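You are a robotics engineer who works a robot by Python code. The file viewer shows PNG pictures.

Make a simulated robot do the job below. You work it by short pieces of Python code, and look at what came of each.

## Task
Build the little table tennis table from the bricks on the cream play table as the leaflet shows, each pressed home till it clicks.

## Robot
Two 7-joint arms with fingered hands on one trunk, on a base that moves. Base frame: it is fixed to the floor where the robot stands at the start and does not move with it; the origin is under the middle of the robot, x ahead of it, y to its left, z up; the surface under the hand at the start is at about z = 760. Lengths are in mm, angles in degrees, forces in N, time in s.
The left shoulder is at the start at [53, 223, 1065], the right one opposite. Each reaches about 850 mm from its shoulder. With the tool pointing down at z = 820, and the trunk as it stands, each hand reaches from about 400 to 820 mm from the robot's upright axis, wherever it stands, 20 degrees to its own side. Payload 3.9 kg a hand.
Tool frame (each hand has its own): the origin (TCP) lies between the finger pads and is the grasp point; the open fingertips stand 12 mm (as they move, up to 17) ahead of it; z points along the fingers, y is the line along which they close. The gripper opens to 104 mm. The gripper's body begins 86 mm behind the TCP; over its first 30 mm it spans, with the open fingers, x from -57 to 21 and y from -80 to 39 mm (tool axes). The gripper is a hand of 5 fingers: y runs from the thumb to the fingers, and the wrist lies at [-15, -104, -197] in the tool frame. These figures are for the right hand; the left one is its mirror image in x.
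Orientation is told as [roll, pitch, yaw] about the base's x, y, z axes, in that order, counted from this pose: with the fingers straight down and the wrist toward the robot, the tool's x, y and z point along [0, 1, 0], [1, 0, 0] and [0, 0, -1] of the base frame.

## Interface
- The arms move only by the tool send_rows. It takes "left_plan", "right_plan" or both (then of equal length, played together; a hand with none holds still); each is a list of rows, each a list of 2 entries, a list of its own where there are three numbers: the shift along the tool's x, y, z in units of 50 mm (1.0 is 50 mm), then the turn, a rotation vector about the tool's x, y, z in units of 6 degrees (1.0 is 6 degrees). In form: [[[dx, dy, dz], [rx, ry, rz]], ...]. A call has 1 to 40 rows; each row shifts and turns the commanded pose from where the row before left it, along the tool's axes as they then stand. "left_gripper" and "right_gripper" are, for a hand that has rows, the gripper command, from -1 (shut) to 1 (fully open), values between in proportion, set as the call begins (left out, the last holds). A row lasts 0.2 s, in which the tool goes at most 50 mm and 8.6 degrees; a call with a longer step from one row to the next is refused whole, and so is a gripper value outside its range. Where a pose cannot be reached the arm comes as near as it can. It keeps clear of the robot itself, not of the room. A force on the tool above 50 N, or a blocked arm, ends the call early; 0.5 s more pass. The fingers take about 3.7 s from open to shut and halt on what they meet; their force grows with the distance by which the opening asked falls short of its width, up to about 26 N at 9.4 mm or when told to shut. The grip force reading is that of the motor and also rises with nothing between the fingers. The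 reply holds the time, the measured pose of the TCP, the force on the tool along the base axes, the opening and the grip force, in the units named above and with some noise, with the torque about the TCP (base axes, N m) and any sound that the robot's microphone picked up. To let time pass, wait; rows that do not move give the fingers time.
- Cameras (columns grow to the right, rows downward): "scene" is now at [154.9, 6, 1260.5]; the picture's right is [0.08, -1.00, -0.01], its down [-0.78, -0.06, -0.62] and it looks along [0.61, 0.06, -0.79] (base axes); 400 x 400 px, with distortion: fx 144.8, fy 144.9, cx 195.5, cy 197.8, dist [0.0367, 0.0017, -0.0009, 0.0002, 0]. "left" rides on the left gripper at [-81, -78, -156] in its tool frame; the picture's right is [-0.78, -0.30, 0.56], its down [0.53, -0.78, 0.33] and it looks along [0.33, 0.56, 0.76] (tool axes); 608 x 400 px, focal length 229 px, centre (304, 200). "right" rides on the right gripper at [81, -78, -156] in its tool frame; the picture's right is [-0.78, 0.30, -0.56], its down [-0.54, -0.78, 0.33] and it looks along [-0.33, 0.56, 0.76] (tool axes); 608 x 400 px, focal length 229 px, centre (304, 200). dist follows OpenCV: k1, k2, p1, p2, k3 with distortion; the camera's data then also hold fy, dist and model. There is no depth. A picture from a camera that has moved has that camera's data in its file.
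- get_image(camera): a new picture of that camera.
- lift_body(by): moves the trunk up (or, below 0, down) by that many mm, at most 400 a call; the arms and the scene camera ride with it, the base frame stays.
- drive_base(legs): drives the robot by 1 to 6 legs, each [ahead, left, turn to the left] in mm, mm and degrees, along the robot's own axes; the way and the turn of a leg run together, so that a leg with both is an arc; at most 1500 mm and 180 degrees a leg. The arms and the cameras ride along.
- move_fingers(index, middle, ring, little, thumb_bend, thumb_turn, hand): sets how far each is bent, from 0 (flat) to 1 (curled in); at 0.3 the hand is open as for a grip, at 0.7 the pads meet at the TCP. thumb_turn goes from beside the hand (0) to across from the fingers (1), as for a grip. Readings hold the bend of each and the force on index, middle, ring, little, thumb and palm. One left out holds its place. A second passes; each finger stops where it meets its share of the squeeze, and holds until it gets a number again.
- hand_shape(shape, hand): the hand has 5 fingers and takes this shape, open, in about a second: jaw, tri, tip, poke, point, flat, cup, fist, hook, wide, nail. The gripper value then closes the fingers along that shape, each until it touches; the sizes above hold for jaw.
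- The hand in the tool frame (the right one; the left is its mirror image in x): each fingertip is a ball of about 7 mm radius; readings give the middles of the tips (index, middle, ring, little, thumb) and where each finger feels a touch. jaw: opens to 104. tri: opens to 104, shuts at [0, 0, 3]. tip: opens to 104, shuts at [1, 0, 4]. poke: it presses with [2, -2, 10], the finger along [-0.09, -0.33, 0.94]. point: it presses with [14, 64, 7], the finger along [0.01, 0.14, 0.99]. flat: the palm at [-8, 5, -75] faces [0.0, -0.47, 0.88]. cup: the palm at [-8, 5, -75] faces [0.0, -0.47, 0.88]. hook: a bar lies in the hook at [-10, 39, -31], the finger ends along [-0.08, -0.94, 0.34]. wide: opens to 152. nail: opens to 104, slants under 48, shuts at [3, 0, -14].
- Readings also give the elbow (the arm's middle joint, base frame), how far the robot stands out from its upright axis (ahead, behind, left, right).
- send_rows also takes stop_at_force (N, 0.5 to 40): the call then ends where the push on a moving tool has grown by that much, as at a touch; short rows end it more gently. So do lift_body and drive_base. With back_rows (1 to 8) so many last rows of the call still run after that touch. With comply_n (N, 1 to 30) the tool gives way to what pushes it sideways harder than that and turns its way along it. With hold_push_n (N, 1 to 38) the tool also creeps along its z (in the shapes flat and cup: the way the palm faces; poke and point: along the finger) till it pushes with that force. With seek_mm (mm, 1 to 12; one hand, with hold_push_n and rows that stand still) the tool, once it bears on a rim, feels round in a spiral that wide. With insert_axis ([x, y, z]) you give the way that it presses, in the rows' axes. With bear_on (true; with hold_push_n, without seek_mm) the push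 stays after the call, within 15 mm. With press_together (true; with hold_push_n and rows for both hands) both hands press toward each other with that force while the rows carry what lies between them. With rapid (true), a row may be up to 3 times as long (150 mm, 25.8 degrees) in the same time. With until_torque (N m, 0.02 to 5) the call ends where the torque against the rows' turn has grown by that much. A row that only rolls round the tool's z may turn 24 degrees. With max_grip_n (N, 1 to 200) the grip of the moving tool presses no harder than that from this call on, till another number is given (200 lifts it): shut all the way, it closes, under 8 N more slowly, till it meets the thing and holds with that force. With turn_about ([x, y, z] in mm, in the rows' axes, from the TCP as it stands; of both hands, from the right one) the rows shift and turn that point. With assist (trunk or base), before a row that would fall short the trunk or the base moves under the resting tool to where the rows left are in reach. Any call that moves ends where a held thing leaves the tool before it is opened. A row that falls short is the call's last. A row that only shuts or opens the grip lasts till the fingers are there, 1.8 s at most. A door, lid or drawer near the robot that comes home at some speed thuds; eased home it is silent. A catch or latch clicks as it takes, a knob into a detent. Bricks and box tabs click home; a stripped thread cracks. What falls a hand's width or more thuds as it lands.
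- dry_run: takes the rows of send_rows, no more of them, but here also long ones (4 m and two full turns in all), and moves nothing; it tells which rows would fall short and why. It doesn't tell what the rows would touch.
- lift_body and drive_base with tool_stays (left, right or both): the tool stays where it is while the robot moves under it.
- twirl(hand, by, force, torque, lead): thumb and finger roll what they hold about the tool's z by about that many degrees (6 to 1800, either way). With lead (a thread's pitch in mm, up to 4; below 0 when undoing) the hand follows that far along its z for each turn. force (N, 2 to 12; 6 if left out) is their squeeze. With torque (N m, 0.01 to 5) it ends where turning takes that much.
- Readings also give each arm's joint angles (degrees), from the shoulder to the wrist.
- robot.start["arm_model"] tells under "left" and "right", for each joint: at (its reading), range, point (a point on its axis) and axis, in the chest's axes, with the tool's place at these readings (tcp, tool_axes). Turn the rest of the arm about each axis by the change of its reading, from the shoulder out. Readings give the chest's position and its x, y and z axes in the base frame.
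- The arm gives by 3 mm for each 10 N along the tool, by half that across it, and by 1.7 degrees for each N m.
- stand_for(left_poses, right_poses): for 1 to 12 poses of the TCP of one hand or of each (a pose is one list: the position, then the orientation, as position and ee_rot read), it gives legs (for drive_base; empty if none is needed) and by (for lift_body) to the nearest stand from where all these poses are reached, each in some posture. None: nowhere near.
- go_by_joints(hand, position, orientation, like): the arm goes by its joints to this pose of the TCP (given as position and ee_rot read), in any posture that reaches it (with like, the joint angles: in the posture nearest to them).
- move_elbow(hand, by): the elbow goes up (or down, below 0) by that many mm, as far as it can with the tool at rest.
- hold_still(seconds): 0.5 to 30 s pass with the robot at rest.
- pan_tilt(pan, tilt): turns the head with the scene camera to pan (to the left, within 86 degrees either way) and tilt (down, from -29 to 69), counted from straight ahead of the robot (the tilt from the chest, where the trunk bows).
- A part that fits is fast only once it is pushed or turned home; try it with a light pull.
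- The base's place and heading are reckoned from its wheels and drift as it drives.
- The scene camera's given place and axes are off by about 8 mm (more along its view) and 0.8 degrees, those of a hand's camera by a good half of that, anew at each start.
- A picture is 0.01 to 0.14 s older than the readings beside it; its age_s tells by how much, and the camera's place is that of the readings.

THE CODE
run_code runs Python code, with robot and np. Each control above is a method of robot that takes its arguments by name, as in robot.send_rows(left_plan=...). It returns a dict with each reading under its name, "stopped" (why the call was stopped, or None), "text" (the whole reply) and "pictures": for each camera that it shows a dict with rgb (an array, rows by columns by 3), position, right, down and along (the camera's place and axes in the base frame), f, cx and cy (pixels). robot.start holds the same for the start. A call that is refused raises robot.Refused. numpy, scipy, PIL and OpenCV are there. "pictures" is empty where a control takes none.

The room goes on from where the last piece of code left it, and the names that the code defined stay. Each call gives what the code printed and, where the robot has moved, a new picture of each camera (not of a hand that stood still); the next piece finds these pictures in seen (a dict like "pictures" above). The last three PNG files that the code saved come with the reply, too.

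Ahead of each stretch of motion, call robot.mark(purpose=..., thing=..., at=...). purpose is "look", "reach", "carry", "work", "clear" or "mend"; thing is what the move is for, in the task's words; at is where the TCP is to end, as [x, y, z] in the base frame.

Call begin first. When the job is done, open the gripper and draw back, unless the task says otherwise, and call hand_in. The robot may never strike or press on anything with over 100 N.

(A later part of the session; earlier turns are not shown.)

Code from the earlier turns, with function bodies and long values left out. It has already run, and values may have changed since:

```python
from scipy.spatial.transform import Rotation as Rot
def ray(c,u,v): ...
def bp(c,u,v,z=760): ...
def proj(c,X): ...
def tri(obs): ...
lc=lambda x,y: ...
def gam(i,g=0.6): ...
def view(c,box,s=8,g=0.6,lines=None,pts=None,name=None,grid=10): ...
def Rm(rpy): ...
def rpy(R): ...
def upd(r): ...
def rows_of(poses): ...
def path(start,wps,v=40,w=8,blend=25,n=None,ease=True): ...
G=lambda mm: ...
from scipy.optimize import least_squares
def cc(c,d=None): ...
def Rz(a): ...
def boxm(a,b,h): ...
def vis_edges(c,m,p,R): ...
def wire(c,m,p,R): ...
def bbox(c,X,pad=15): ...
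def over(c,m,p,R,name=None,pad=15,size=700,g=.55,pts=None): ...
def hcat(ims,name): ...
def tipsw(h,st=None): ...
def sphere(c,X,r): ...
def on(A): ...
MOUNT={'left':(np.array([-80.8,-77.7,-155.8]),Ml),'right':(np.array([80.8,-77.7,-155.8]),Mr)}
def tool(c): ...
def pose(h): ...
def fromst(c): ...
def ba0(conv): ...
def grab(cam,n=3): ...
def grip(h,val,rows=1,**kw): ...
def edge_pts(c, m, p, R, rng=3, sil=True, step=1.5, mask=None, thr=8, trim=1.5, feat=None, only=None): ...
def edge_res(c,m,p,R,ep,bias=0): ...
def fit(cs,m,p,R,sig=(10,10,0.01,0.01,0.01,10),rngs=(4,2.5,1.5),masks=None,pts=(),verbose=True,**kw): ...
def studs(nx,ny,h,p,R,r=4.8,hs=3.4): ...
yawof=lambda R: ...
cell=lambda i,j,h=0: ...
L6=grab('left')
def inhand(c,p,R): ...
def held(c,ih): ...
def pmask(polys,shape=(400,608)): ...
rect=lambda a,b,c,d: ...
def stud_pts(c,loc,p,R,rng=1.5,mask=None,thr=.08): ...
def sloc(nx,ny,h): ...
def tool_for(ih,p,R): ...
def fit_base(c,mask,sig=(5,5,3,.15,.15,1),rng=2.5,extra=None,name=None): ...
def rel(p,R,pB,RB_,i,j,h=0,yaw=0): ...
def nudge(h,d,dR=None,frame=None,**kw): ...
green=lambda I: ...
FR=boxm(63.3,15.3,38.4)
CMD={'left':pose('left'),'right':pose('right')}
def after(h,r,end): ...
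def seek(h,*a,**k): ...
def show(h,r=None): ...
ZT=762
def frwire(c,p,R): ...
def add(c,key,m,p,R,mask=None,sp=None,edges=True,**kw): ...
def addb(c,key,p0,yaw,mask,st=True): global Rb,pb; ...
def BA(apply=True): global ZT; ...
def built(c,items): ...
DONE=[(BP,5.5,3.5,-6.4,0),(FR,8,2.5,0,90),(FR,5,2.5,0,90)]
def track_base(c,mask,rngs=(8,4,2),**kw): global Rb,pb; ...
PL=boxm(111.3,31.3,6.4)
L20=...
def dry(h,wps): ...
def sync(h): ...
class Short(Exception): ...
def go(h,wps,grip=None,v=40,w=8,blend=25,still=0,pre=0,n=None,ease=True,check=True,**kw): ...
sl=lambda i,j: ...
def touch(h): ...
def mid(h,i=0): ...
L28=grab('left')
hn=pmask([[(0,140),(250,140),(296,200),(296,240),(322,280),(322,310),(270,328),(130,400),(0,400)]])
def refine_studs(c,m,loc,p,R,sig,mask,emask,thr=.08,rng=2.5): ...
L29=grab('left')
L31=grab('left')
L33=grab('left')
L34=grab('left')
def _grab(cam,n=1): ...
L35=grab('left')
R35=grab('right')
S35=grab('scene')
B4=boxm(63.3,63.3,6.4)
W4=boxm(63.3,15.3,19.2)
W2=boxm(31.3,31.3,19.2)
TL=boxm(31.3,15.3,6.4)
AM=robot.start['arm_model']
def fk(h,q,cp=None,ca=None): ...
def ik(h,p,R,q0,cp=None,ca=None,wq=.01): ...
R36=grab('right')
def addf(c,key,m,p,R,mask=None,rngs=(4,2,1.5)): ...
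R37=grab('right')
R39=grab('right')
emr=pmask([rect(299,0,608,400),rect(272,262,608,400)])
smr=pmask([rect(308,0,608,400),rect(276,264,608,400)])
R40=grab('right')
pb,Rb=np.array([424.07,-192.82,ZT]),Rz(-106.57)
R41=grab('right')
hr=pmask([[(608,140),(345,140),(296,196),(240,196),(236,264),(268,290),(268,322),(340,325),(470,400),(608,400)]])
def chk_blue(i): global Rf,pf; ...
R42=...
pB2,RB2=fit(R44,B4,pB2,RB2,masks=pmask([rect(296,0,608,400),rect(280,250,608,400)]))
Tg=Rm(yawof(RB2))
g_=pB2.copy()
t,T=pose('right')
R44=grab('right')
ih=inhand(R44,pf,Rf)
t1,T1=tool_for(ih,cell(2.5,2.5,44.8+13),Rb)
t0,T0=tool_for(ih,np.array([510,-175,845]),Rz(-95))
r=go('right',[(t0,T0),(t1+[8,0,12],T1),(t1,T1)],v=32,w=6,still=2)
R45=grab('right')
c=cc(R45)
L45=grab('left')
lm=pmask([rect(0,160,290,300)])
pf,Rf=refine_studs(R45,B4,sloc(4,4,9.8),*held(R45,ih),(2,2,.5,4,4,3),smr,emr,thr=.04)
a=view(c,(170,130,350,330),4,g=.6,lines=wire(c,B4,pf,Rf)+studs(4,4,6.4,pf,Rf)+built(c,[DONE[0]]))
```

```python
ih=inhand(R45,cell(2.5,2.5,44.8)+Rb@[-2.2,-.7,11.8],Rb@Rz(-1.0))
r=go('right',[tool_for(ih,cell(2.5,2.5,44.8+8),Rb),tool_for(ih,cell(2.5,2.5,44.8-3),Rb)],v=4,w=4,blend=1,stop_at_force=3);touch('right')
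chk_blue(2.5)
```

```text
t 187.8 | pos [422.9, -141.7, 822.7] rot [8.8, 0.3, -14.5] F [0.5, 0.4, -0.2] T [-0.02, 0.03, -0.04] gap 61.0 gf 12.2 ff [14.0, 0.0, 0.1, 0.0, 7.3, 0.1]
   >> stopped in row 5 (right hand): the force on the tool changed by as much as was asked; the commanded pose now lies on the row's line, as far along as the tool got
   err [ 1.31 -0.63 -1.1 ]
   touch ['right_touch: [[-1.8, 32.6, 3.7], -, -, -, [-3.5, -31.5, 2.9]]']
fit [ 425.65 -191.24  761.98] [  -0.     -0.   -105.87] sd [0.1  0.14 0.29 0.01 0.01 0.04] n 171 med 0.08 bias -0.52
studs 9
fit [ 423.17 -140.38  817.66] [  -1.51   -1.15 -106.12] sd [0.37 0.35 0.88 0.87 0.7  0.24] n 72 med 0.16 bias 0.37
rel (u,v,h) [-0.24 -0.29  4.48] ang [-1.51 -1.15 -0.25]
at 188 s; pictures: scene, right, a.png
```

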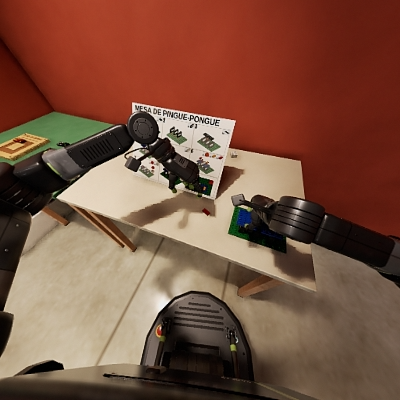

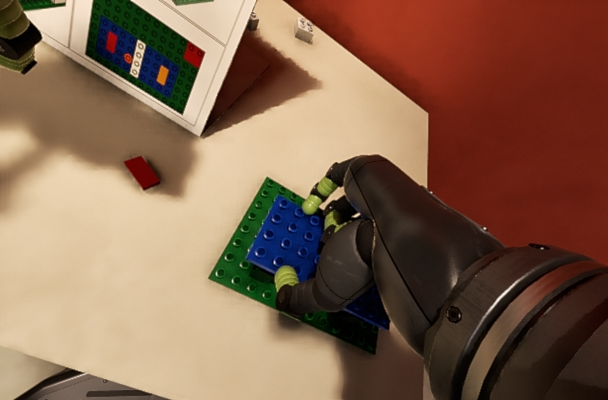

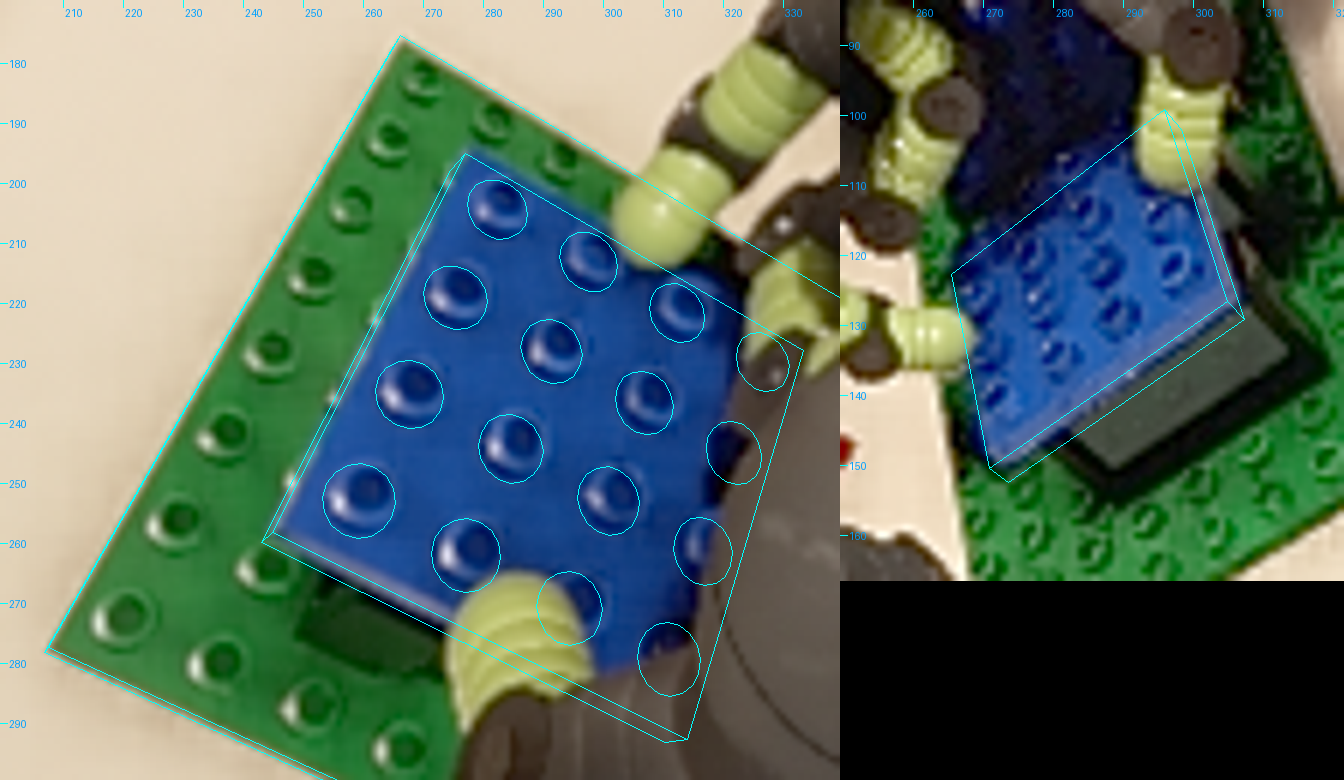

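```python
robot.mark(purpose='work',thing='second blue plate',at=[423,-141,818])
r=seek('right',12,0,rows=3);touch('right')
r=seek('right',26,0,rows=5);touch('right')
chk_blue(2.5)
```

```text
t 188.6 | pos [422.1, -141.3, 820.3] rot [9.1, -0.1, -14.4] F [-0.6, -1.5, 11.2] T [-0.01, 0.02, -0.03] gap 60.3 gf 12.1 ff [10.9, 0.0, 0.0, 0.0, 10.7, 0.0]
   tips [[-0.9, 33.0, -3.7], [-7.4, -3.0, -58.0], [-0.2, -33.1, -6.3]]
   touch ['right_touch: [[-2.9, 31.6, 3.0], -, -, -, [-4.0, -31.8, 2.8]]']
t 189.8 | pos [422.3, -141.1, 817.3] rot [9.3, -0.6, -14.6] F [-1.6, -1.8, 23.0] T [0.01, 0.03, 0.03] gap 57.5 gf 12.2 ff [17.5, 0.0, 0.0, 0.0, 17.6, 0.1]
   tips [[1.3, 32.8, -5.0], [-7.4, -3.0, -58.0], [1.0, -34.6, -8.4]]
   touch ['right_touch: [[-3.2, 30.3, -0.3], -, -, -, [-2.4, -31.6, -0.4]]']
fit [ 424.37 -190.9   762.01] [  -0.     -0.   -105.87] sd [0.1  0.14 0.29 0.01 0.01 0.04] n 174 med 0.12 bias -0.50
studs 9
fit [ 421.53 -139.65  815.47] [  -1.43   -2.77 -106.12] sd [0.35 0.33 0.85 0.8  0.61 0.21] n 71 med 0.09 bias 0.24
rel (u,v,h) [-0.52 -0.75  2.26] ang [-1.43 -2.77 -0.25]
at 190 s; pictures: scene, right, a.png
```

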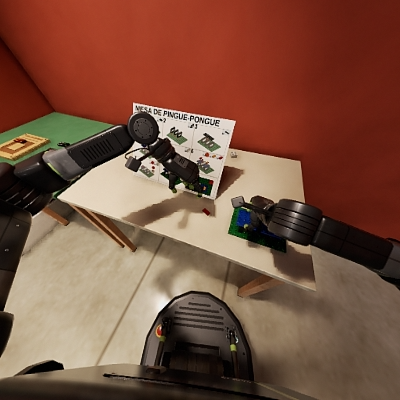

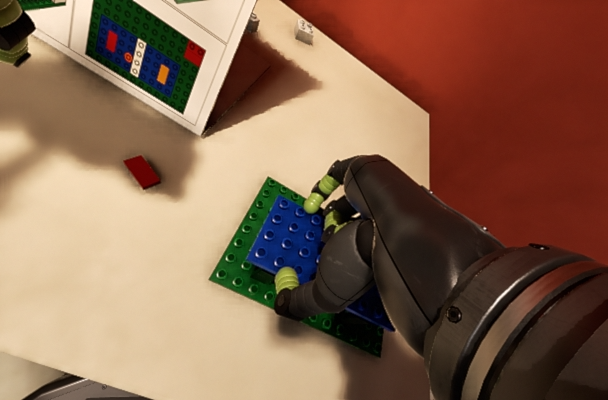

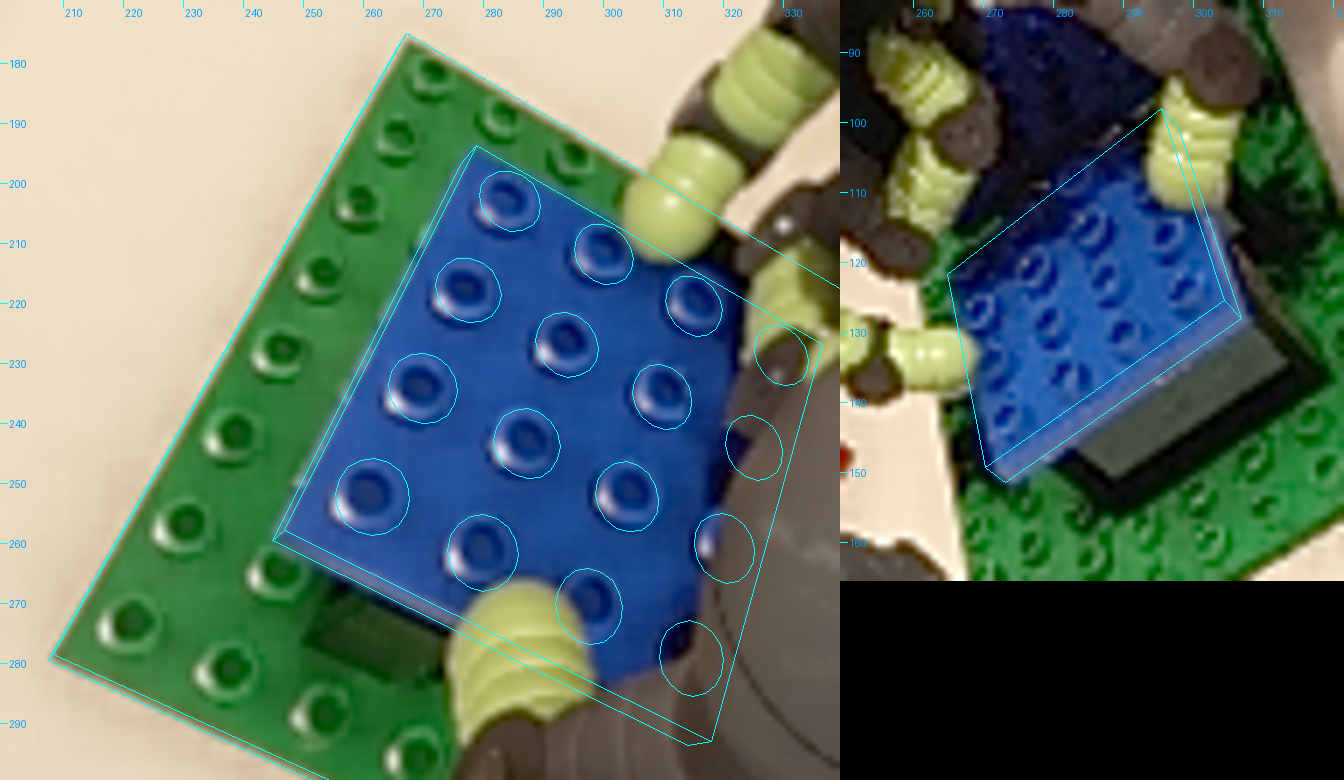

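```python
r=seek('right',31,0,rows=6);touch('right')
chk_blue(2.5)
```

```text
t 191.2 | pos [423.0, -140.6, 814.9] rot [9.6, -0.9, -14.6] F [-2.4, -1.9, 30.1] T [-0.06, -0.03, 0.01] gap 55.5 gf 11.9 ff [24.1, 0.0, 0.0, 0.0, 20.8, 0.0]
   >> heard: click
   tips [[0.9, 32.8, -7.8], [-7.4, -3.0, -58.0], [-0.3, -35.1, -9.6]]
   touch ['right_touch: [[-2.2, 31.8, -1.7], -, -, -, [-1.4, -32.3, -1.8]]']
fit [ 424.91 -190.69  762.01] [  -0.     -0.   -105.82] sd [0.1  0.15 0.29 0.01 0.01 0.04] n 173 med 0.11 bias -0.39
studs 9
fit [ 422.21 -140.31  815.3 ] [   0.19   -2.23 -106.45] sd [0.37 0.34 0.84 0.87 0.62 0.24] n 75 med 0.25 bias 0.25
rel (u,v,h) [ 0.26 -0.34  2.08] ang [ 0.19 -2.23 -0.63]
at 191 s; pictures: scene, right, a.png
```

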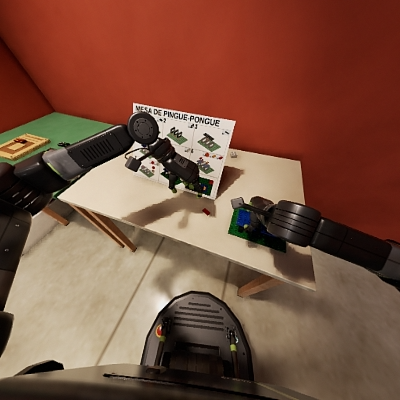

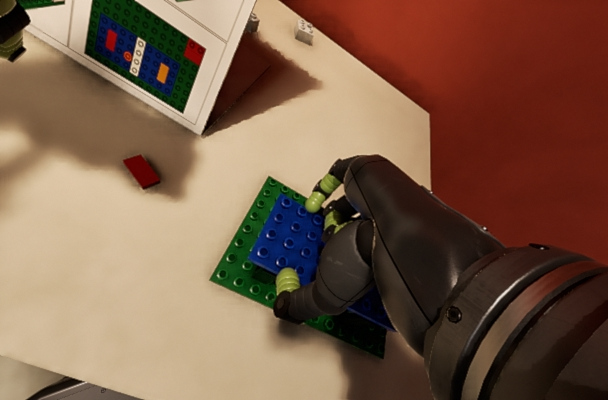

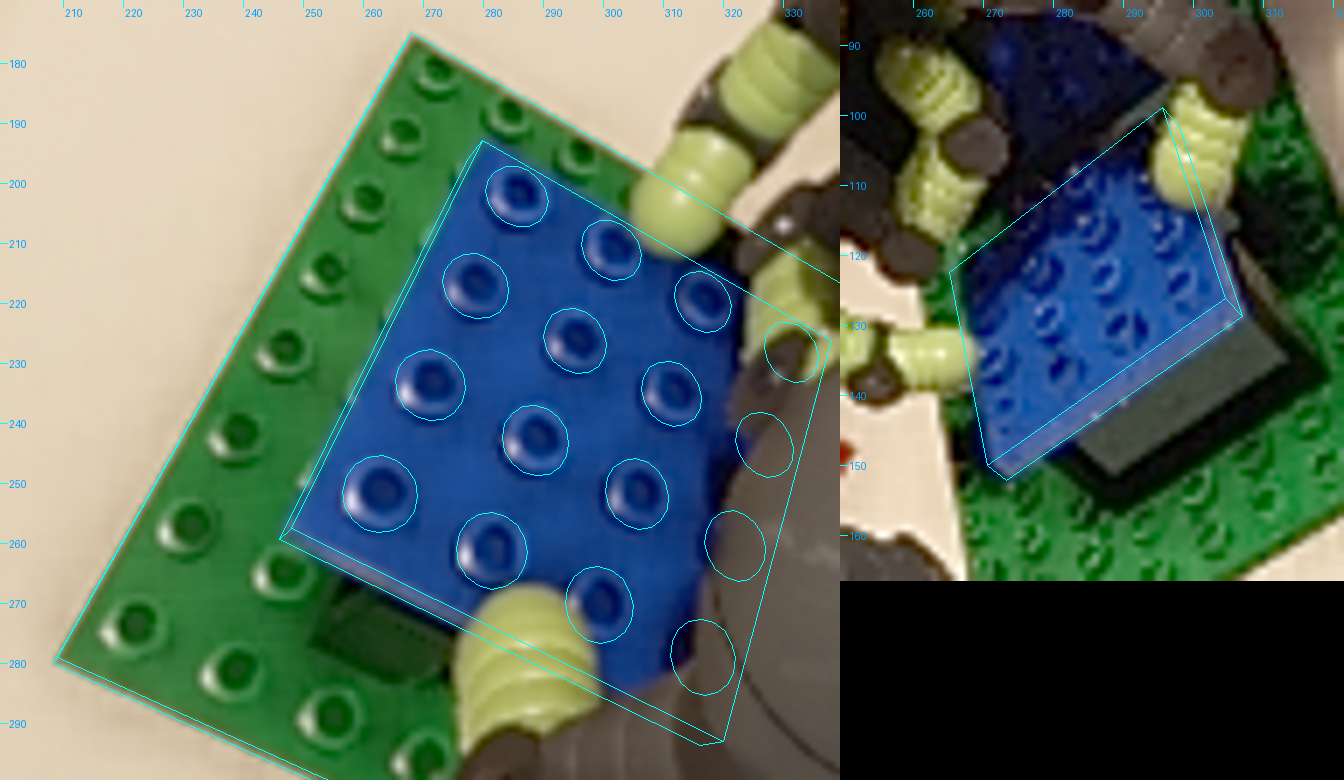

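```python
DONE.append((B4,2.5,2.5,44.8,0));sv=pb.copy(),Rb.copy();ims=[]
for c0,p0,y0 in ((L28,[419.5,-191.5],-109.4),(L31,[420.3,-193.8],-107.6),(L33,[423.1,-193.7],-106.6),(L34,[423.6,-195.2],-106.4)):
    pb,Rb=np.array([*p0,ZT]),Rz(y0);track_base(c0,hn,rngs=(3,1.5))
    if c0 is not L28:
        pf,Rf=refine_studs(c0,PL,sloc(7,2,9.8)[:6],cell(5,2.5,39.5),Rb@Rz(180),(3,3,3,3,3,3),None,pmask([rect(0,0,316,400)]));rel(pf,Rf,pb,Rb,5,2.5,38.4,yaw=180)
    c=cc(c0);uv=proj(c,cell(5,.5,20));ims.append(view(c,(uv[0]-26,uv[1]-30,uv[0]+26,uv[1]+15),8,g=.35,lines=wire(c,FR,cell(5,2.5),Rb@Rz(90))))
hcat(ims,'a.png');pb,Rb=sv
# parts behind the leaflet
pW2,RW2=fit([R42,R44],W2,[849,-140,ZT],Rz(5),rngs=(6,4,2,1.5),sil=False)
pW4,RW4=fit([R37,R40,R35,L29],W4,[805,-30,ZT],Rz(60),rngs=(5,3,1.5),sil=False,masks=[pmask([rect(340,152,608,400)])]*2+[None,None])
hcat([over(R42,W2,pW2,RW2,size=400,g=1),over(R37,W4,pW4,RW4,size=400,g=1),over(L29,W4,pW4,RW4,size=400,g=1),over(R35,W4,pW4,RW4,size=400,g=1)],'b.png')
print('orange',tri([(cc(R37),402,113),(cc(R36),372.5,131),(cc(R40),382.5,101.5),(cc(L29),117,182)]))
c=cc(R42);print('foot',bp(c,155,48,763),bp(c,0,31,763),bp(c,140,0,763),'table back',bp(c,281,0,761),bp(c,357,153,761))
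print('leaf corners',tri([(cc(R36),186,121),(cc(R41),126,108)]))
view(R37,(190,0,450,175),5,g=.6,name='c.png')
```

```text
fit [ 418.89 -191.84  761.77] [  -0.      0.   -109.35] sd [0.13 0.05 0.28 0.01 0.01 0.04] n 291 med 0.09 bias -0.80
fit [ 419.82 -194.15  761.92] [  -0.      0.   -107.57] sd [0.12 0.05 0.28 0.01 0.01 0.03] n 296 med 0.09 bias -0.33
studs 6
fit [ 405.81 -181.61  808.76] [ 0.55  0.32 72.31] sd [0.61 0.22 0.84 0.86 1.11 0.39] n 55 med 0.07 bias -0.02
rel (u,v,h) [ 0.28 -1.14  2.04] ang [-0.55 -0.32 -0.12]
fit [ 422.54 -194.11  761.94] [  -0.      0.   -106.58] sd [0.11 0.05 0.28 0.01 0.01 0.04] n 296 med 0.08 bias -0.50
studs 6
fit [ 408.61 -181.9   808.38] [ 2.13  0.34 73.24] sd [0.56 0.23 1.21 0.99 0.85 0.36] n 102 med 0.07 bias -0.01
rel (u,v,h) [ 0.27 -0.84  1.64] ang [-2.13 -0.34 -0.18]
fit [ 423.09 -195.56  761.64] [  -0.      0.   -106.41] sd [0.12 0.05 0.28 0.01 0.01 0.04] n 317 med 0.14 bias -0.63
studs 6
fit [ 408.73 -183.32  807.55] [ 0.92  1.53 73.25] sd [0.54 0.22 0.87 0.82 0.73 0.37] n 88 med 0.07 bias -0.19
rel (u,v,h) [ 0.31 -1.24  1.11] ang [-0.92 -1.53 -0.34]
fit [ 852.71 -135.63  761.97] [-0.   -0.   10.35] sd [0.17 0.1  0.01 0.01 0.01 0.42] n 169 med 0.23 bias -0.05
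fit [799.82 -28.48 761.97] [-0.   -0.   55.37] sd [0.25 0.25 0.01 0.01 0.01 0.35] n 241 med 0.34 bias -0.22
orange (array([870.36,  64.52, 763.69]), [array([-1.3,  0.7]), array([0.4, 0.2]), array([0.2, 0.4]), array([-1.4,  0.1])])
foot [720.99 -89.85 763.  ] [634.52 -66.38 763.  ] [740.58 -41.12 763.  ] table back [957.06 -33.21 761.  ] [ 888.45 -286.42  761.  ]
leaf corners (array([534.97, -35.7 , 768.22]), [array([-0.4,  0.7]), array([-0.7, -0.7])])
at 191 s; pictures: a.png, b.png, c.png
```

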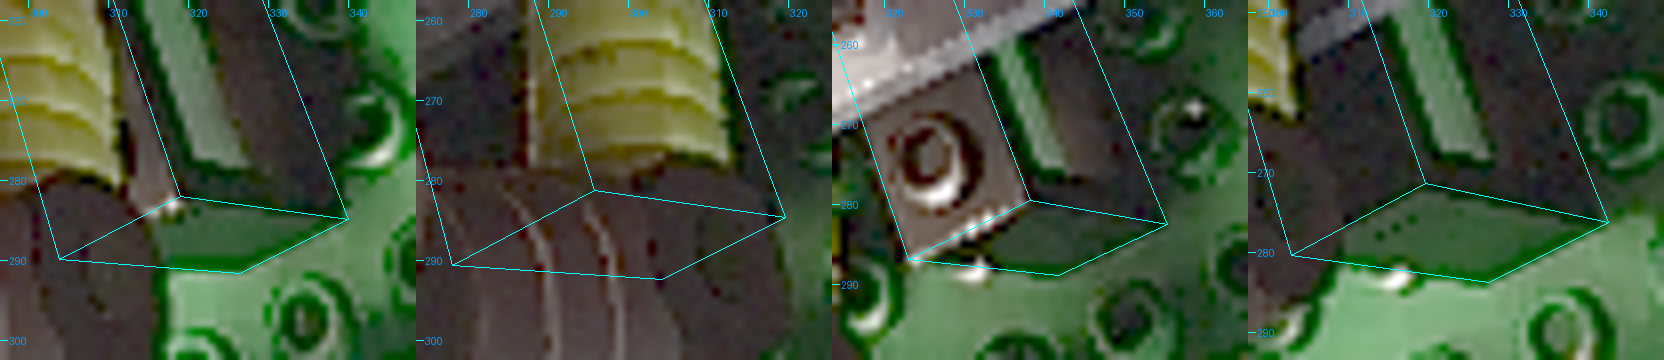

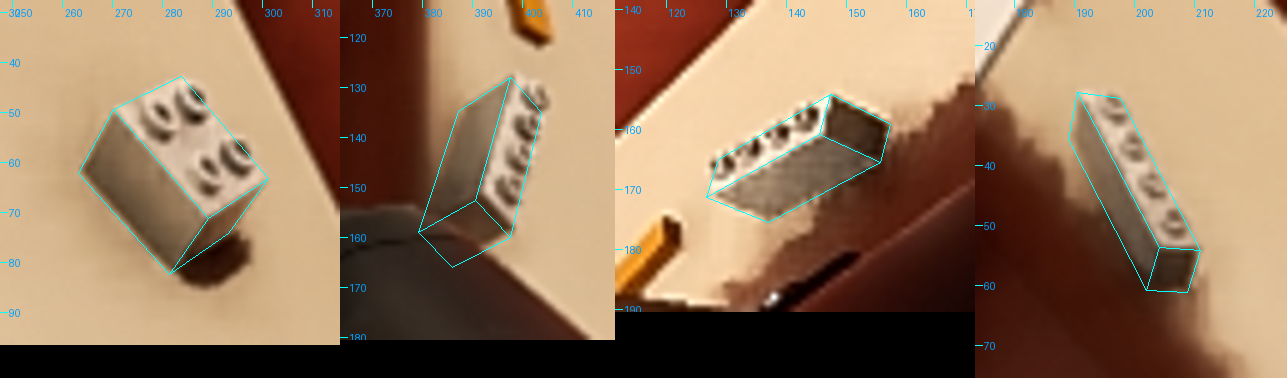

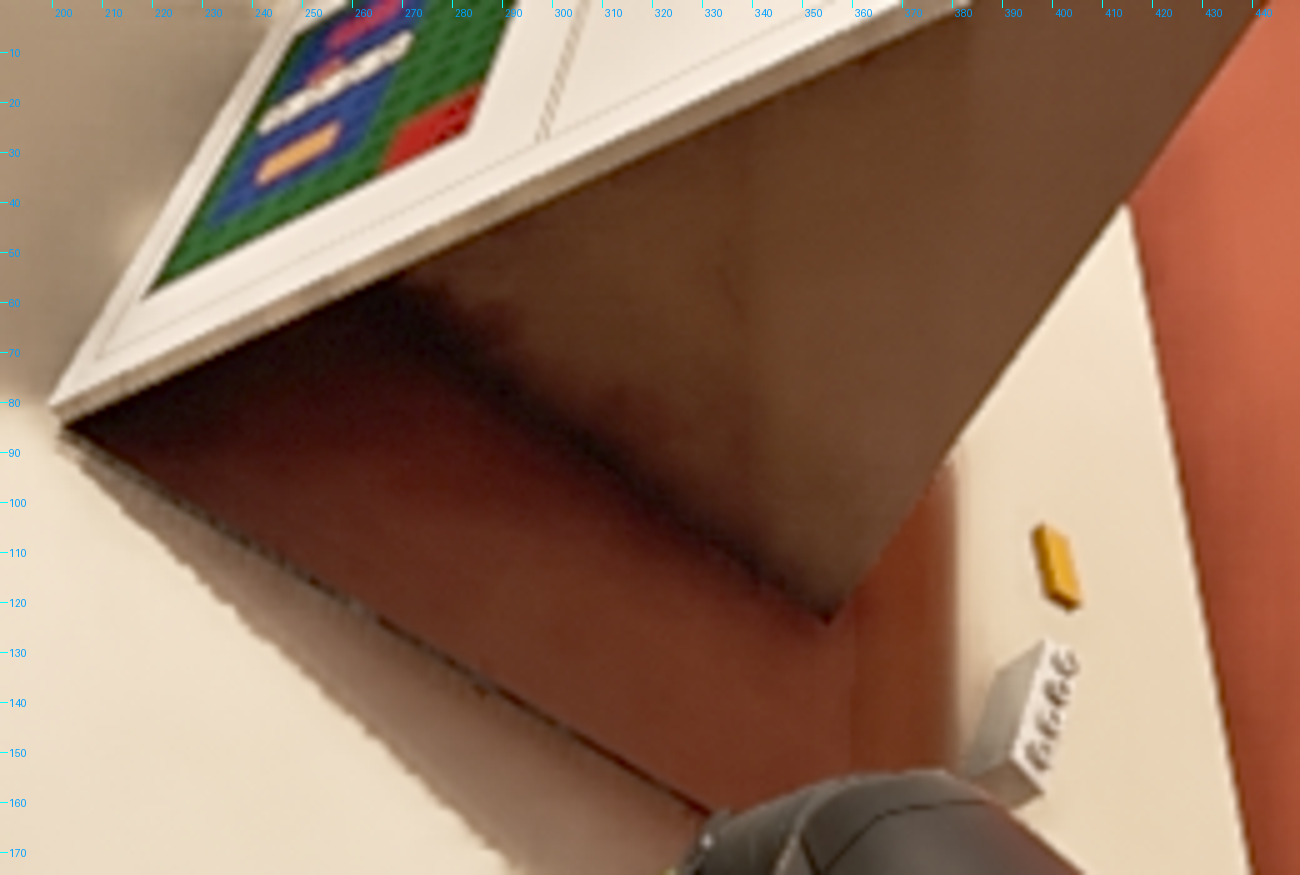

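```python
c=cc(R37);a,b=bp(c,398.2,104.6,768),bp(c,403.2,119.6,768);print(a,b,np.degrees(np.arctan2(*(a-b)[[1,0]])))
for y0 in (60,90,120):
    pO,RO=fit([R37,R36,R40,R39,L29],TL,[862,59,ZT],Rz(y0),sig=(10,10,2,.01,.01,25),rngs=(4,3,2,1.5),feat=lambda I:(I[...,0]-I[...,2])/(I.sum(-1)+20)*400)
hcat([over(k,TL,pO,RO,size=330,g=1,pad=8) for k in (R37,R36,R40,L29)],'a.png')
LO=np.array([536,-36,0.]);LM=np.array([[.957,-.287,0],[.287,.957,0],[0,0,1]])
lf=lambda X:(np.asarray(X)-LO)@LM.T
print('gusset',lf(bp(c,355,123,764)),lf(bp(c,380,95,762)))
g0=bp(c,355,123,764);d=ray(c,439,0);o=c['position'];s=(lf(g0)[1]-lf(o)[1])/(LM[1]@d);print('gusset up',lf(o+s*d))
print('wall',lf(bp(S35,310,242,0)),lf(bp(S35,399,269,0)),lf([957,-33,0]),lf([888,-286,0]))
print(robot.stand_for(right_poses=[[800,-28,775,0,0,55.4]])['text'])
print(robot.stand_for(right_poses=[[865,60,756,0,0,90]])['text'])
print(robot.stand_for(right_poses=[[853,-136,775,0,0,10]])['text'])
hcat([view(L35,(400,0,608,300),3,g=.5),view(L20,(390,0,608,200),3,g=.5)],'b.png');view(S35,(60,180,330,400),4,g=.5,name='c.png')
```

```text
[861.8   78.09 768.  ] [864.28  46.26 768.  ] 94.45628625266134
fit [870.43  64.87 759.57] [ 0.    0.   84.02] sd [1.33 0.96 0.67 0.01 0.01 2.23] n 88 med 0.16 bias -0.54
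fit [870.37  64.87 759.61] [ 0.    0.   84.64] sd [1.34 0.96 0.67 0.01 0.01 2.24] n 88 med 0.16 bias -0.54
fit [870.35  64.85 759.63] [ 0.    0.   85.01] sd [1.34 0.96 0.67 0.01 0.01 2.25] n 88 med 0.16 bias -0.54
gusset [181.21  87.97 764.  ] [237.42 198.84 762.  ]
gusset up [138.03  87.97 904.17]
wall [ 439.25 -794.27    0.  ] [  450.34 -1352.59     0.  ] [402.04 123.7    0.  ] [ 408.61 -138.23    0.  ]
legs: [[150.0, 75.0, 0.0]]
by: -100.0
legs: [[300.0, 300.0, 0.0], [0.0, 0.0, 15.0]]
by: 0.0
legs: [[150.0, 0.0, 0.0]]
by: -100.0
at 191 s; pictures: scene, a.png, b.png, c.png
```

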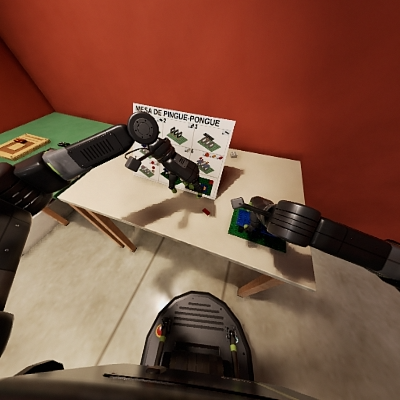

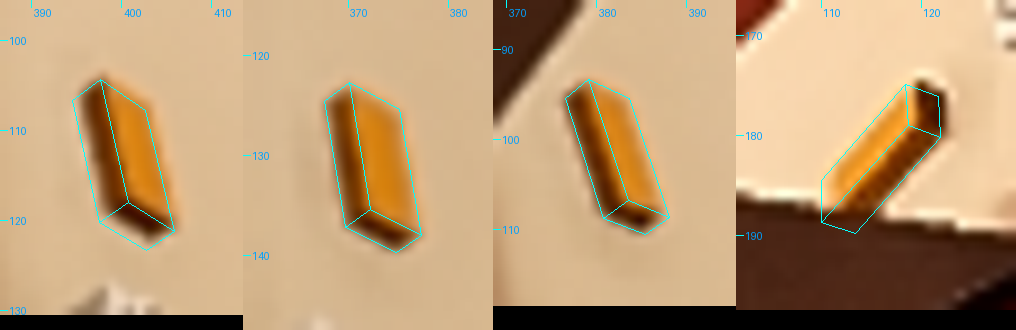

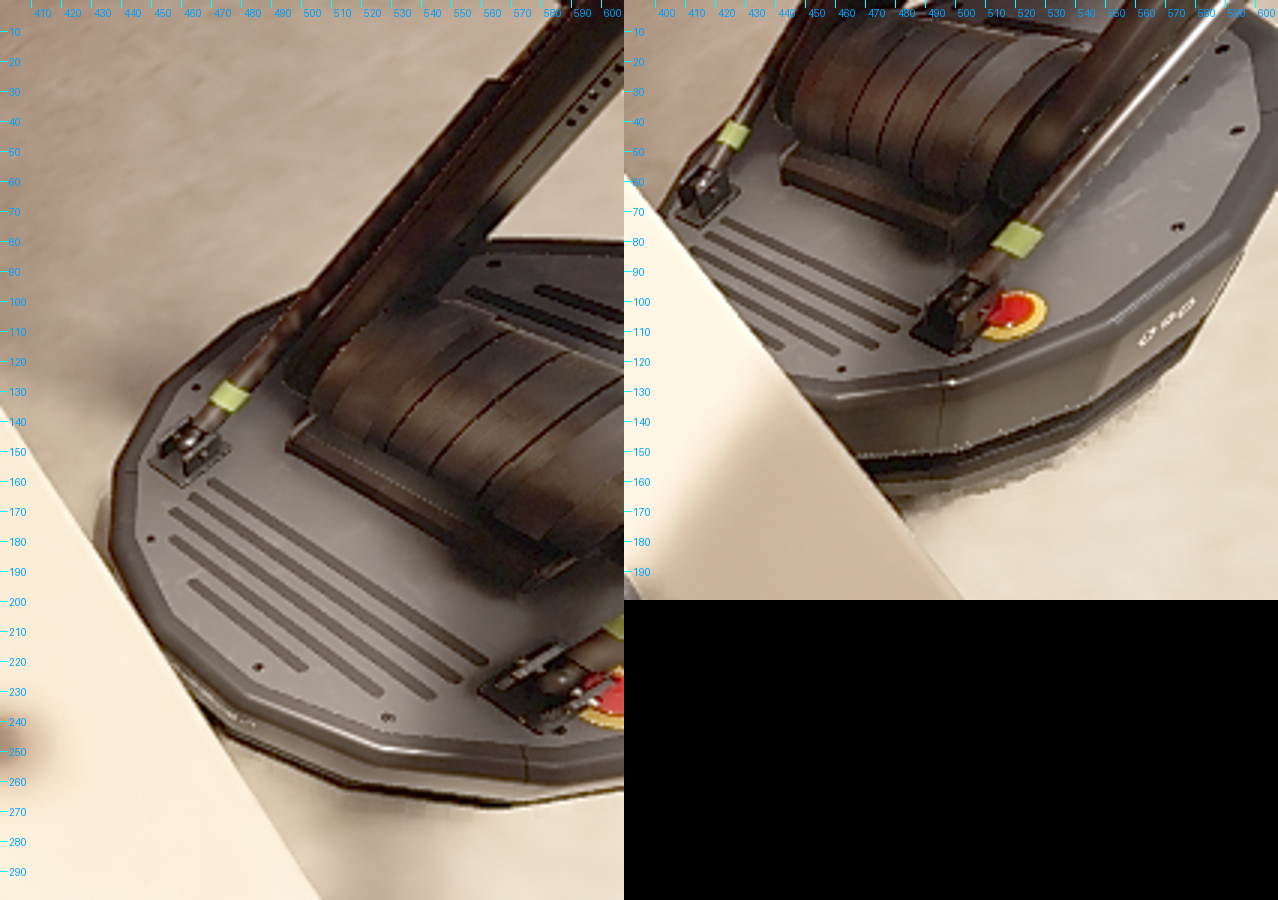

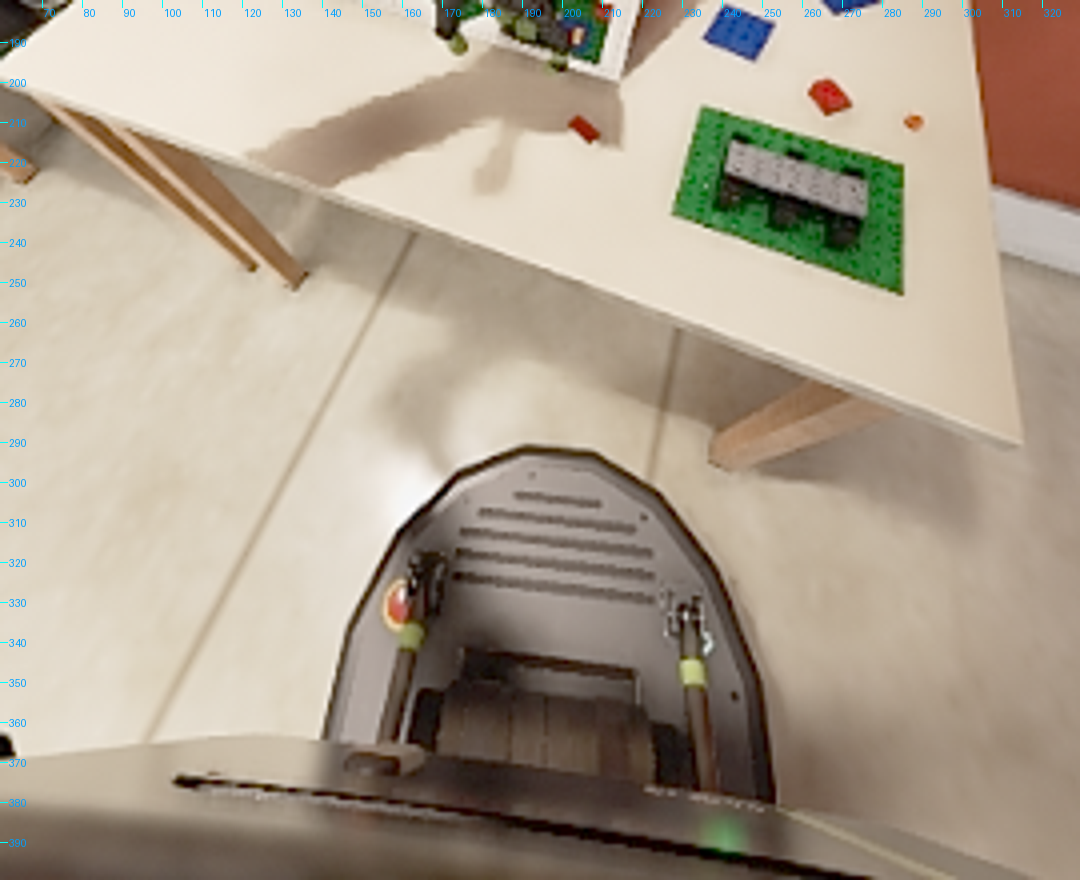

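```python
from scipy.spatial import cKDTree
from scipy.optimize import minimize
print('feet',bp(S35,237,294,0),bp(S35,243,297,0),bp(S35,133,252,0),'corner',bp(S35,314.5,290,761))
print('base outline',[bp(S35,u,v,200)[:2].round(0) for u,v in [(191,290.5),(208,292),(224,301),(238,322),(249,346),(253,375),(174,297),(159,313),(146,337),(140.5,364)]])
gp=[(.58*(z-765),l,z) for z in np.linspace(765,1028,40) for l in np.linspace(0,420,60)]
for l in (88,332):
    for a in np.linspace(0,1,25):
        for b in np.linspace(0,1-a,max(2,int(25*(1-a)))): gp.append((181*a+122*b,l,762+213*b))
LT=cKDTree(np.array(gp)@LM+LO)
WN=np.array([.965,-.262,0]);WD=WN@[957,-33,0]+12
CP0=np.array([14.5,0,1069.3]);CA0=Rot.from_euler('y',8.6,degrees=True).as_matrix()
def chest(b,dz=0): return Rz(b[2])@CP0+[b[0],b[1],dz],Rz(b[2])@CA0
def balls(h,q,cp=None,ca=None):
    p,R,J=fk(h,q,cp,ca);sx=1 if h=='right' else -1;t,M=MOUNT[h]
    seg=lambda a,b,r,n:[np.r_[a+(b-a)*s,r] for s in np.linspace(0,1,n)]
    tw=lambda x:p+R@(np.array(x)*[sx,1,1]);camc=p+R@(t-15*M[:,2])
    return np.array(seg(J[1],J[3],62,8)+seg(J[3],J[5],50,12)+[np.r_[J[5],68]]+seg(J[5],tw([-17,-15,-95]),45,6)+seg(tw([-17,-15,-95]),tw([-15,0,-55]),45,2)+[np.r_[camc,33]]+seg(camc,tw([-15,-70,-160]),15,4))
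def clear(h,q,cp=None,ca=None):
    B=balls(h,q,cp,ca);return LT.query(B[:,:3])[0]-B[:,3],WD-B[:,:3]@WN-B[:,3]
lean=lambda yaw,a,b=0:Rm(yaw)@Rot.from_euler('yx',[a,b],degrees=True).as_matrix()
def best(h,p,R,b,dz=0,starts=None,m=6):
    cp,ca=chest(b,dz);rg=np.array(AM[h]['range']);out=[]
    for q0 in starts or ([78,36,-60,71,89,-69,-35],[70,40,-65,100,32,-94,76],[78,50,-60,71,110,-90,-95]):
        q0=np.array(q0,float)
        def f(q):
            a,Q,_=fk(h,q,cp,ca);c1,c2=clear(h,q,cp,ca)
            return np.r_[a-p,np.degrees(Rot.from_matrix(Q@R.T).as_rotvec())*3,(q-q0)*.005,np.clip(60-c1.min(),0,None)*.02,np.clip(60-c2.min(),0,None)*.02]
        s=least_squares(f,q0,bounds=(rg[:,0]+m,rg[:,1]-m),max_nfev=40);c1,c2=clear(h,s.x,cp,ca);out.append((s.cost,np.linalg.norm(s.fun[:6]),c1.min(),c2.min(),s.x))
        if out[-1][1]<.5: break
    return min(out,key=lambda a:a[0])[1:]
print('lean check: wrist dir',lean(0,20)@[0,0,-1])
pO=np.array([869,64,761.])
for b in [(200,60,0),(230,60,15),(250,60,25),(440,-620,75),(420,-610,65),(400,-600,80),(450,-590,75)]:
    print(b)
    for nm,p,R in [('O',pO+[0,0,-5],lean(85,15)),('O',pO+[0,0,-5],lean(85,25)),('W4',pW4+[0,0,13],lean(55.4,22)),('W2',pW2+[0,0,13],Rm(100)),('W2',pW2+[0,0,13],Rm(10))]:
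        e,c1,c2,q=best('right',p,R,b);print('   ',nm,'err %.0f leaf %.0f wall %.0f'%(e,c1,c2),q.round(0))
```

```text
feet [ 288.84 -263.73    0.  ] [ 275.28 -303.93    0.  ] [515.96 590.1    0.  ] corner [ 239.24 -317.75  761.  ]
base outline [array([260.,  58.]), array([262., -47.]), array([ 226., -141.]), array([ 142., -213.]), array([  58., -257.]), array([ -30., -260.]), array([220., 156.]), array([142., 228.]), array([ 44., 271.]), array([-44., 269.])]
lean check: wrist dir [ 0.   -0.34  0.94]
(200, 60, 0)
    O err 38 leaf -28 wall 28 [  90.   -6. -118.    8.  155.  -71.  -75.]
    O err 58 leaf -22 wall 25 [  90.   -6. -118.    8.  158.  -74.  -71.]
    W4 err 0 leaf 48 wall 49 [ 74.  24. -59.  58.  97. -70. -27.]
    W2 err 8 leaf 85 wall -28 [  90.   10.  -81.    8.  117.  -89. -105.]
    W2 err 0 leaf 58 wall 34 [ 71.  35. -61.  80.  48. -64.  31.]
(230, 60, 15)
    O err 0 leaf 38 wall -28 [ 79.  23. -66.  39. 106. -78. -57.]
    O err 5 leaf -39 wall -52 [ 85.  10. -76.   8. 119. -88. -69.]
    W4 err 0 leaf 48 wall 49 [ 63.  55. -57.  86. 101. -61. -16.]
    W2 err 0 leaf 151 wall -40 [ 70.  50. -54.  61. 104. -86. -81.]
    W2 err 0 leaf 58 wall 34 [ 54.  62. -49. 103.  47. -65.  42.]
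(250, 60, 25)
    O err 0 leaf 72 wall -29 [ 67.  44. -56.  65. 102. -75. -46.]
    O err 0 leaf 51 wall -59 [ 74.  40. -66.  51. 115. -80. -50.]
    W4 err 0 leaf 48 wall 49 [ 59.  76. -63.  99. 110. -47. -15.]
    W2 err 0 leaf 151 wall -40 [ 59.  72. -54.  78. 116. -76. -79.]
    W2 err 0 leaf 58 wall 34 [ 60.  85. -67. 114.  49. -53.  58.]
(440, -620, 75)
    O err 11 leaf 94 wall -24 [ 86.  12. -77.   8. 106. -46. -22.]
    O err 19 leaf 120 wall -48 [ 85.  15. -86.   8. 126. -47. -26.]
    W4 err 0 leaf 48 wall 30 [ 46.   8.  -6.  83.  12. -78.  33.]
    W2 err 0 leaf 151 wall -40 [ 40.  20.  -0.  95.  35. -91. -18.]
    W2 err 0 leaf 58 wall -101 [  72.   36.  -66.   90.   32. -109.  105.]
(420, -610, 65)
    O err 36 leaf 86 wall -11 [  88.    3. -114.    8.  142.  -38.  -25.]
    O err 44 leaf 110 wall -33 [  88.    4. -118.    8.  158.  -40.  -29.]
    W4 err 0 leaf 48 wall 35 [ 53.   3. -15.  72.  16. -72.  32.]
    W2 err 0 leaf 151 wall -42 [ 49.  18. -14.  84.  39. -85. -19.]
    W2 err 0 leaf 58 wall -43 [  64.   18.  -51.   80.   13. -109.   87.]
(400, -600, 80)
    O err 0 leaf 100 wall -29 [ 82.  25. -57.  16.  90. -52. -23.]
    O err 9 leaf 125 wall -53 [ 83.  24. -64.   8. 109. -54. -30.]
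    W4 err 0 leaf 48 wall -33 [ 43.  33. -17.  90.  31. -73.  47.]
    W2 err 0 leaf 151 wall -40 [ 32.  31.   7.  98.  44. -89. -18.]
    W2 err 0 leaf 58 wall -90 [  62.   48.  -55.   97.   31. -109.  102.]
(450, -590, 75)
    O err 0 leaf 100 wall -29 [ 76.  21. -47.  32.  69. -54.  -8.]
    O err 0 leaf 132 wall -59 [ 82.  17. -54.  15.  94. -54. -22.]
    W4 err 0 leaf 48 wall -53 [ 45.  24. -24.  92.  24. -76.  51.]
    W2 err 0 leaf 151 wall -40 [ 35.  19.   3. 102.  34. -94. -18.]
    W2 err 0 leaf 58 wall -125 [  76.   40.  -75.   98.   40. -109.  114.]
at 191 s; pictures: none, as the robot has not moved
```

```python
rng_=np.random.default_rng(0)
sts=[[70,80,-70,120,110,-80,-100],[60,70,-40,130,100,-100,-120],[40,100,-20,130,120,-90,-100],[90,100,-90,120,150,-90,-140],[70,50,-65,130,32,-100,80]]
for b in [(130,20,15),(100,10,25),(170,30,0)]:
    print(b)
    for nm,p,R in [('W4',pW4+[0,0,13],lean(55.4,20)),('W2',pW2+[0,0,13],Rm(10)),('slope',[533,-248,775],Rm(20)),('ball',[510,-325,756],Rm(40))]:
        e,c1,c2,q=best('right',np.array(p,float),R,b);print('   ',nm,'err %.0f leaf %.0f wall %.0f'%(e,c1,c2),q.round(0))
    for nm,p,R in [('net164',cell(5,2.5,62),lean(164,20)),('net-16',cell(5,2.5,62),lean(-16,20)),('seat74',cell(10.5,6.5,15),Rm(74)),('seat-16',cell(10.5,6.5,15),Rm(-16))]:
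        e,c1,c2,q=best('right',np.array(p,float),R,b,starts=sts);print('   ',nm,'err %.0f leaf %.0f wall %.0f'%(e,c1,c2),q.round(0))
view(L6,(215,0,300,185),5,g=.6,name='a.png');view(S35,(295,205,400,285),8,g=.6,name='b.png')
```

```text
(130, 20, 15)
    W4 err 0 leaf 43 wall 55 [ 73.  35. -56.  54.  97. -68. -28.]
    W2 err 0 leaf 58 wall 34 [ 68.  45. -55.  75.  48. -63.  31.]
    slope err 9 leaf 175 wall 304 [ 40. 108. -65. 138.  39. -30.  61.]
    ball err 0 leaf 250 wall 310 [ 63. 116. -92. 126. 104. -18. -31.]
    net164 err 0 leaf 67 wall 326 [  77.   65.  -77.  129.  119. -103.  -74.]
    net-16 err 112 leaf 214 wall 390 [  98.  132. -119.  138.  106.  -31.   13.]
    seat74 err 0 leaf 217 wall 356 [ 69. 118. -91. 132. 123. -39. -72.]
    seat-16 err 72 leaf 230 wall 339 [ 36. 121. -72. 138.  47. -24.  83.]
(100, 10, 25)
    W4 err 0 leaf 43 wall 55 [ 69.  46. -53.  55. 100. -67. -28.]
    W2 err 0 leaf 58 wall 34 [ 63.  57. -51.  77.  51. -61.  32.]
    slope err 7 leaf 175 wall 306 [ 54. 117. -84. 138.  35. -26.  64.]
    ball err 0 leaf 250 wall 310 [  72.  126. -103.  125.  111.  -19.  -39.]
    net164 err 0 leaf 67 wall 326 [  73.   77.  -74.  130.  119. -101.  -77.]
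    net-16 err 107 leaf 217 wall 396 [  86.  141. -117.  138.  123.  -20.   -5.]
    seat74 err 0 leaf 217 wall 356 [ 72. 128. -98. 130. 128. -39. -77.]
    seat-16 err 68 leaf 237 wall 344 [ 55. 129. -94. 138.  46. -23.  78.]
(170, 30, 0)
    W4 err 0 leaf 43 wall 55 [ 80.  18. -69.  46. 103. -66. -32.]
    W2 err 0 leaf 58 wall 34 [ 74.  28. -62.  70.  47. -63.  29.]
    slope err 3 leaf 173 wall 308 [ 41.  88. -55. 138.  48. -47.  43.]
    ball err 0 leaf 250 wall 310 [ 65. 100. -84. 126.  92. -29. -21.]
    net164 err 0 leaf 67 wall 326 [  82.   48.  -83.  126.  118. -106.  -73.]
    net-16 err 111 leaf 199 wall 375 [ 34. 107. -60. 138. 104. -18.  30.]
    seat74 err 0 leaf 217 wall 356 [ 65. 101. -80. 131. 114. -45. -62.]
    seat-16 err 69 leaf 212 wall 337 [ 22. 102. -41. 138.  58. -46.  70.]
at 191 s; pictures: a.png, b.png
```

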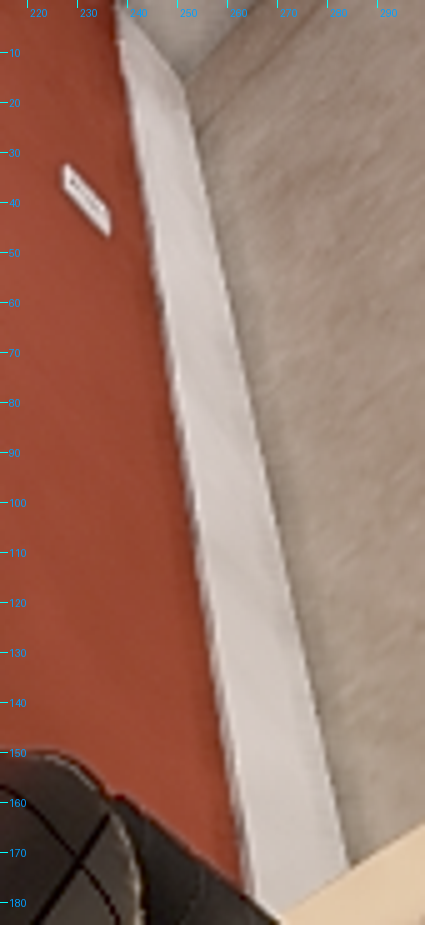

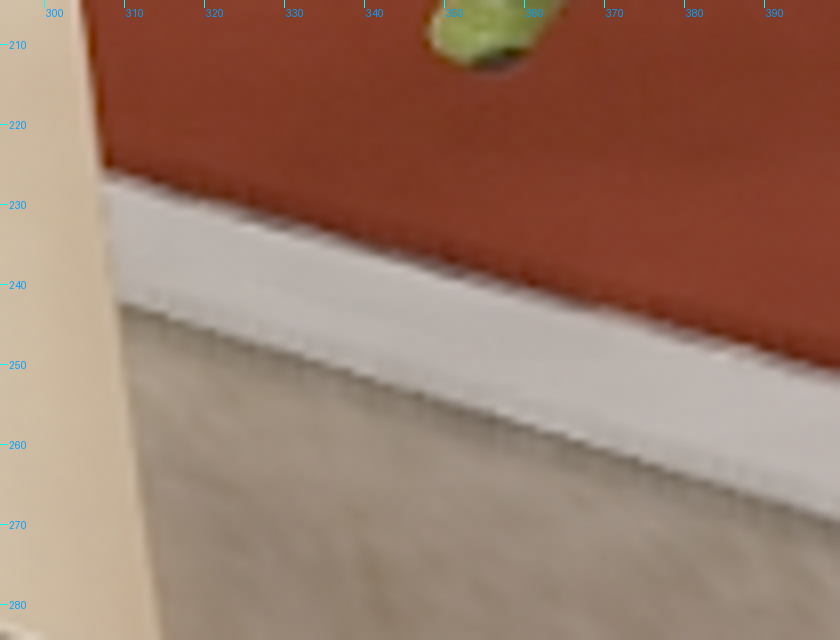

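```python
c=cc(L6);a,b=bp(c,284,171,0),bp(c,262,65,0);print('skirting',a,b,a@WN-WD,b@WN-WD)
sync('right');print(CMD['right'][0])
robot.mark(purpose='clear',thing='second blue plate',at=[425,-145,855])
t,T=pose('right');t[2]=818
r=go('right',[(t+[0,0,4],T)],grip=G(72),n=3,still=2,ease=False,max_grip_n=200);touch('right')
assert r['right_finger_gap']>66
robot.mark(purpose='reach',thing='white net brick',at=(pW4+[0,0,15]).tolist())
r=go('right',[(t+[3,-3,38],T),([670,-235,860],lean(48,8))],v=42,blend=20,grip=G(100))
R46=grab('right');L46=grab('left');print(r['right_joint angles'])
track_base(L46,pmask([rect(0,148,290,300),rect(200,40,300,150)]))
c=cc(L46);w=built(c,DONE);b=bbox(c,w,5);hcat([view(c,b,7,g=.45,lines=w[-18:]+w[:9]),view(c,b,7,g=.45)],'a.png')
```

```text
skirting [  652.72 -1188.79     0.  ] [  308.02 -2428.2      0.  ] -2.81744063380836 -10.724025734099314
[ 422.17 -140.99  799.35]
t 192.7 | pos [422.4, -140.8, 821.6] rot [9.2, 0.1, -14.5] F [-1.4, -0.3, 0.2] T [0.0, 0.02, 0.0] gap 73.3 gf 0.1 ff [0.0, 0.0, 0.0, 0.1, 0.1, 0.1]
   err [-0.6 -0.2 -0.4]
   touch []
t 195.1 | pos [668.5, -234.5, 859.5] rot [8.1, 0.4, 48.0] F [0.0, -0.7, 0.3] T [-0.01, 0.0, -0.04] gap 97.2 gf 0.1 ff [0.1, 0.0, 0.1, 0.1, 0.0, 0.0]
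   err [-1.24  0.97  0.46]
[82.5, 31.0, -50.7, 50.4, 86.4, -77.6, -34.2]
fit [ 423.15 -192.22  761.97] [   0.      0.   -105.93] sd [0.22 0.51 0.3  0.01 0.01 0.13] n 89 med 0.05 bias -0.07
at 195 s; pictures: scene, right, a.png
```

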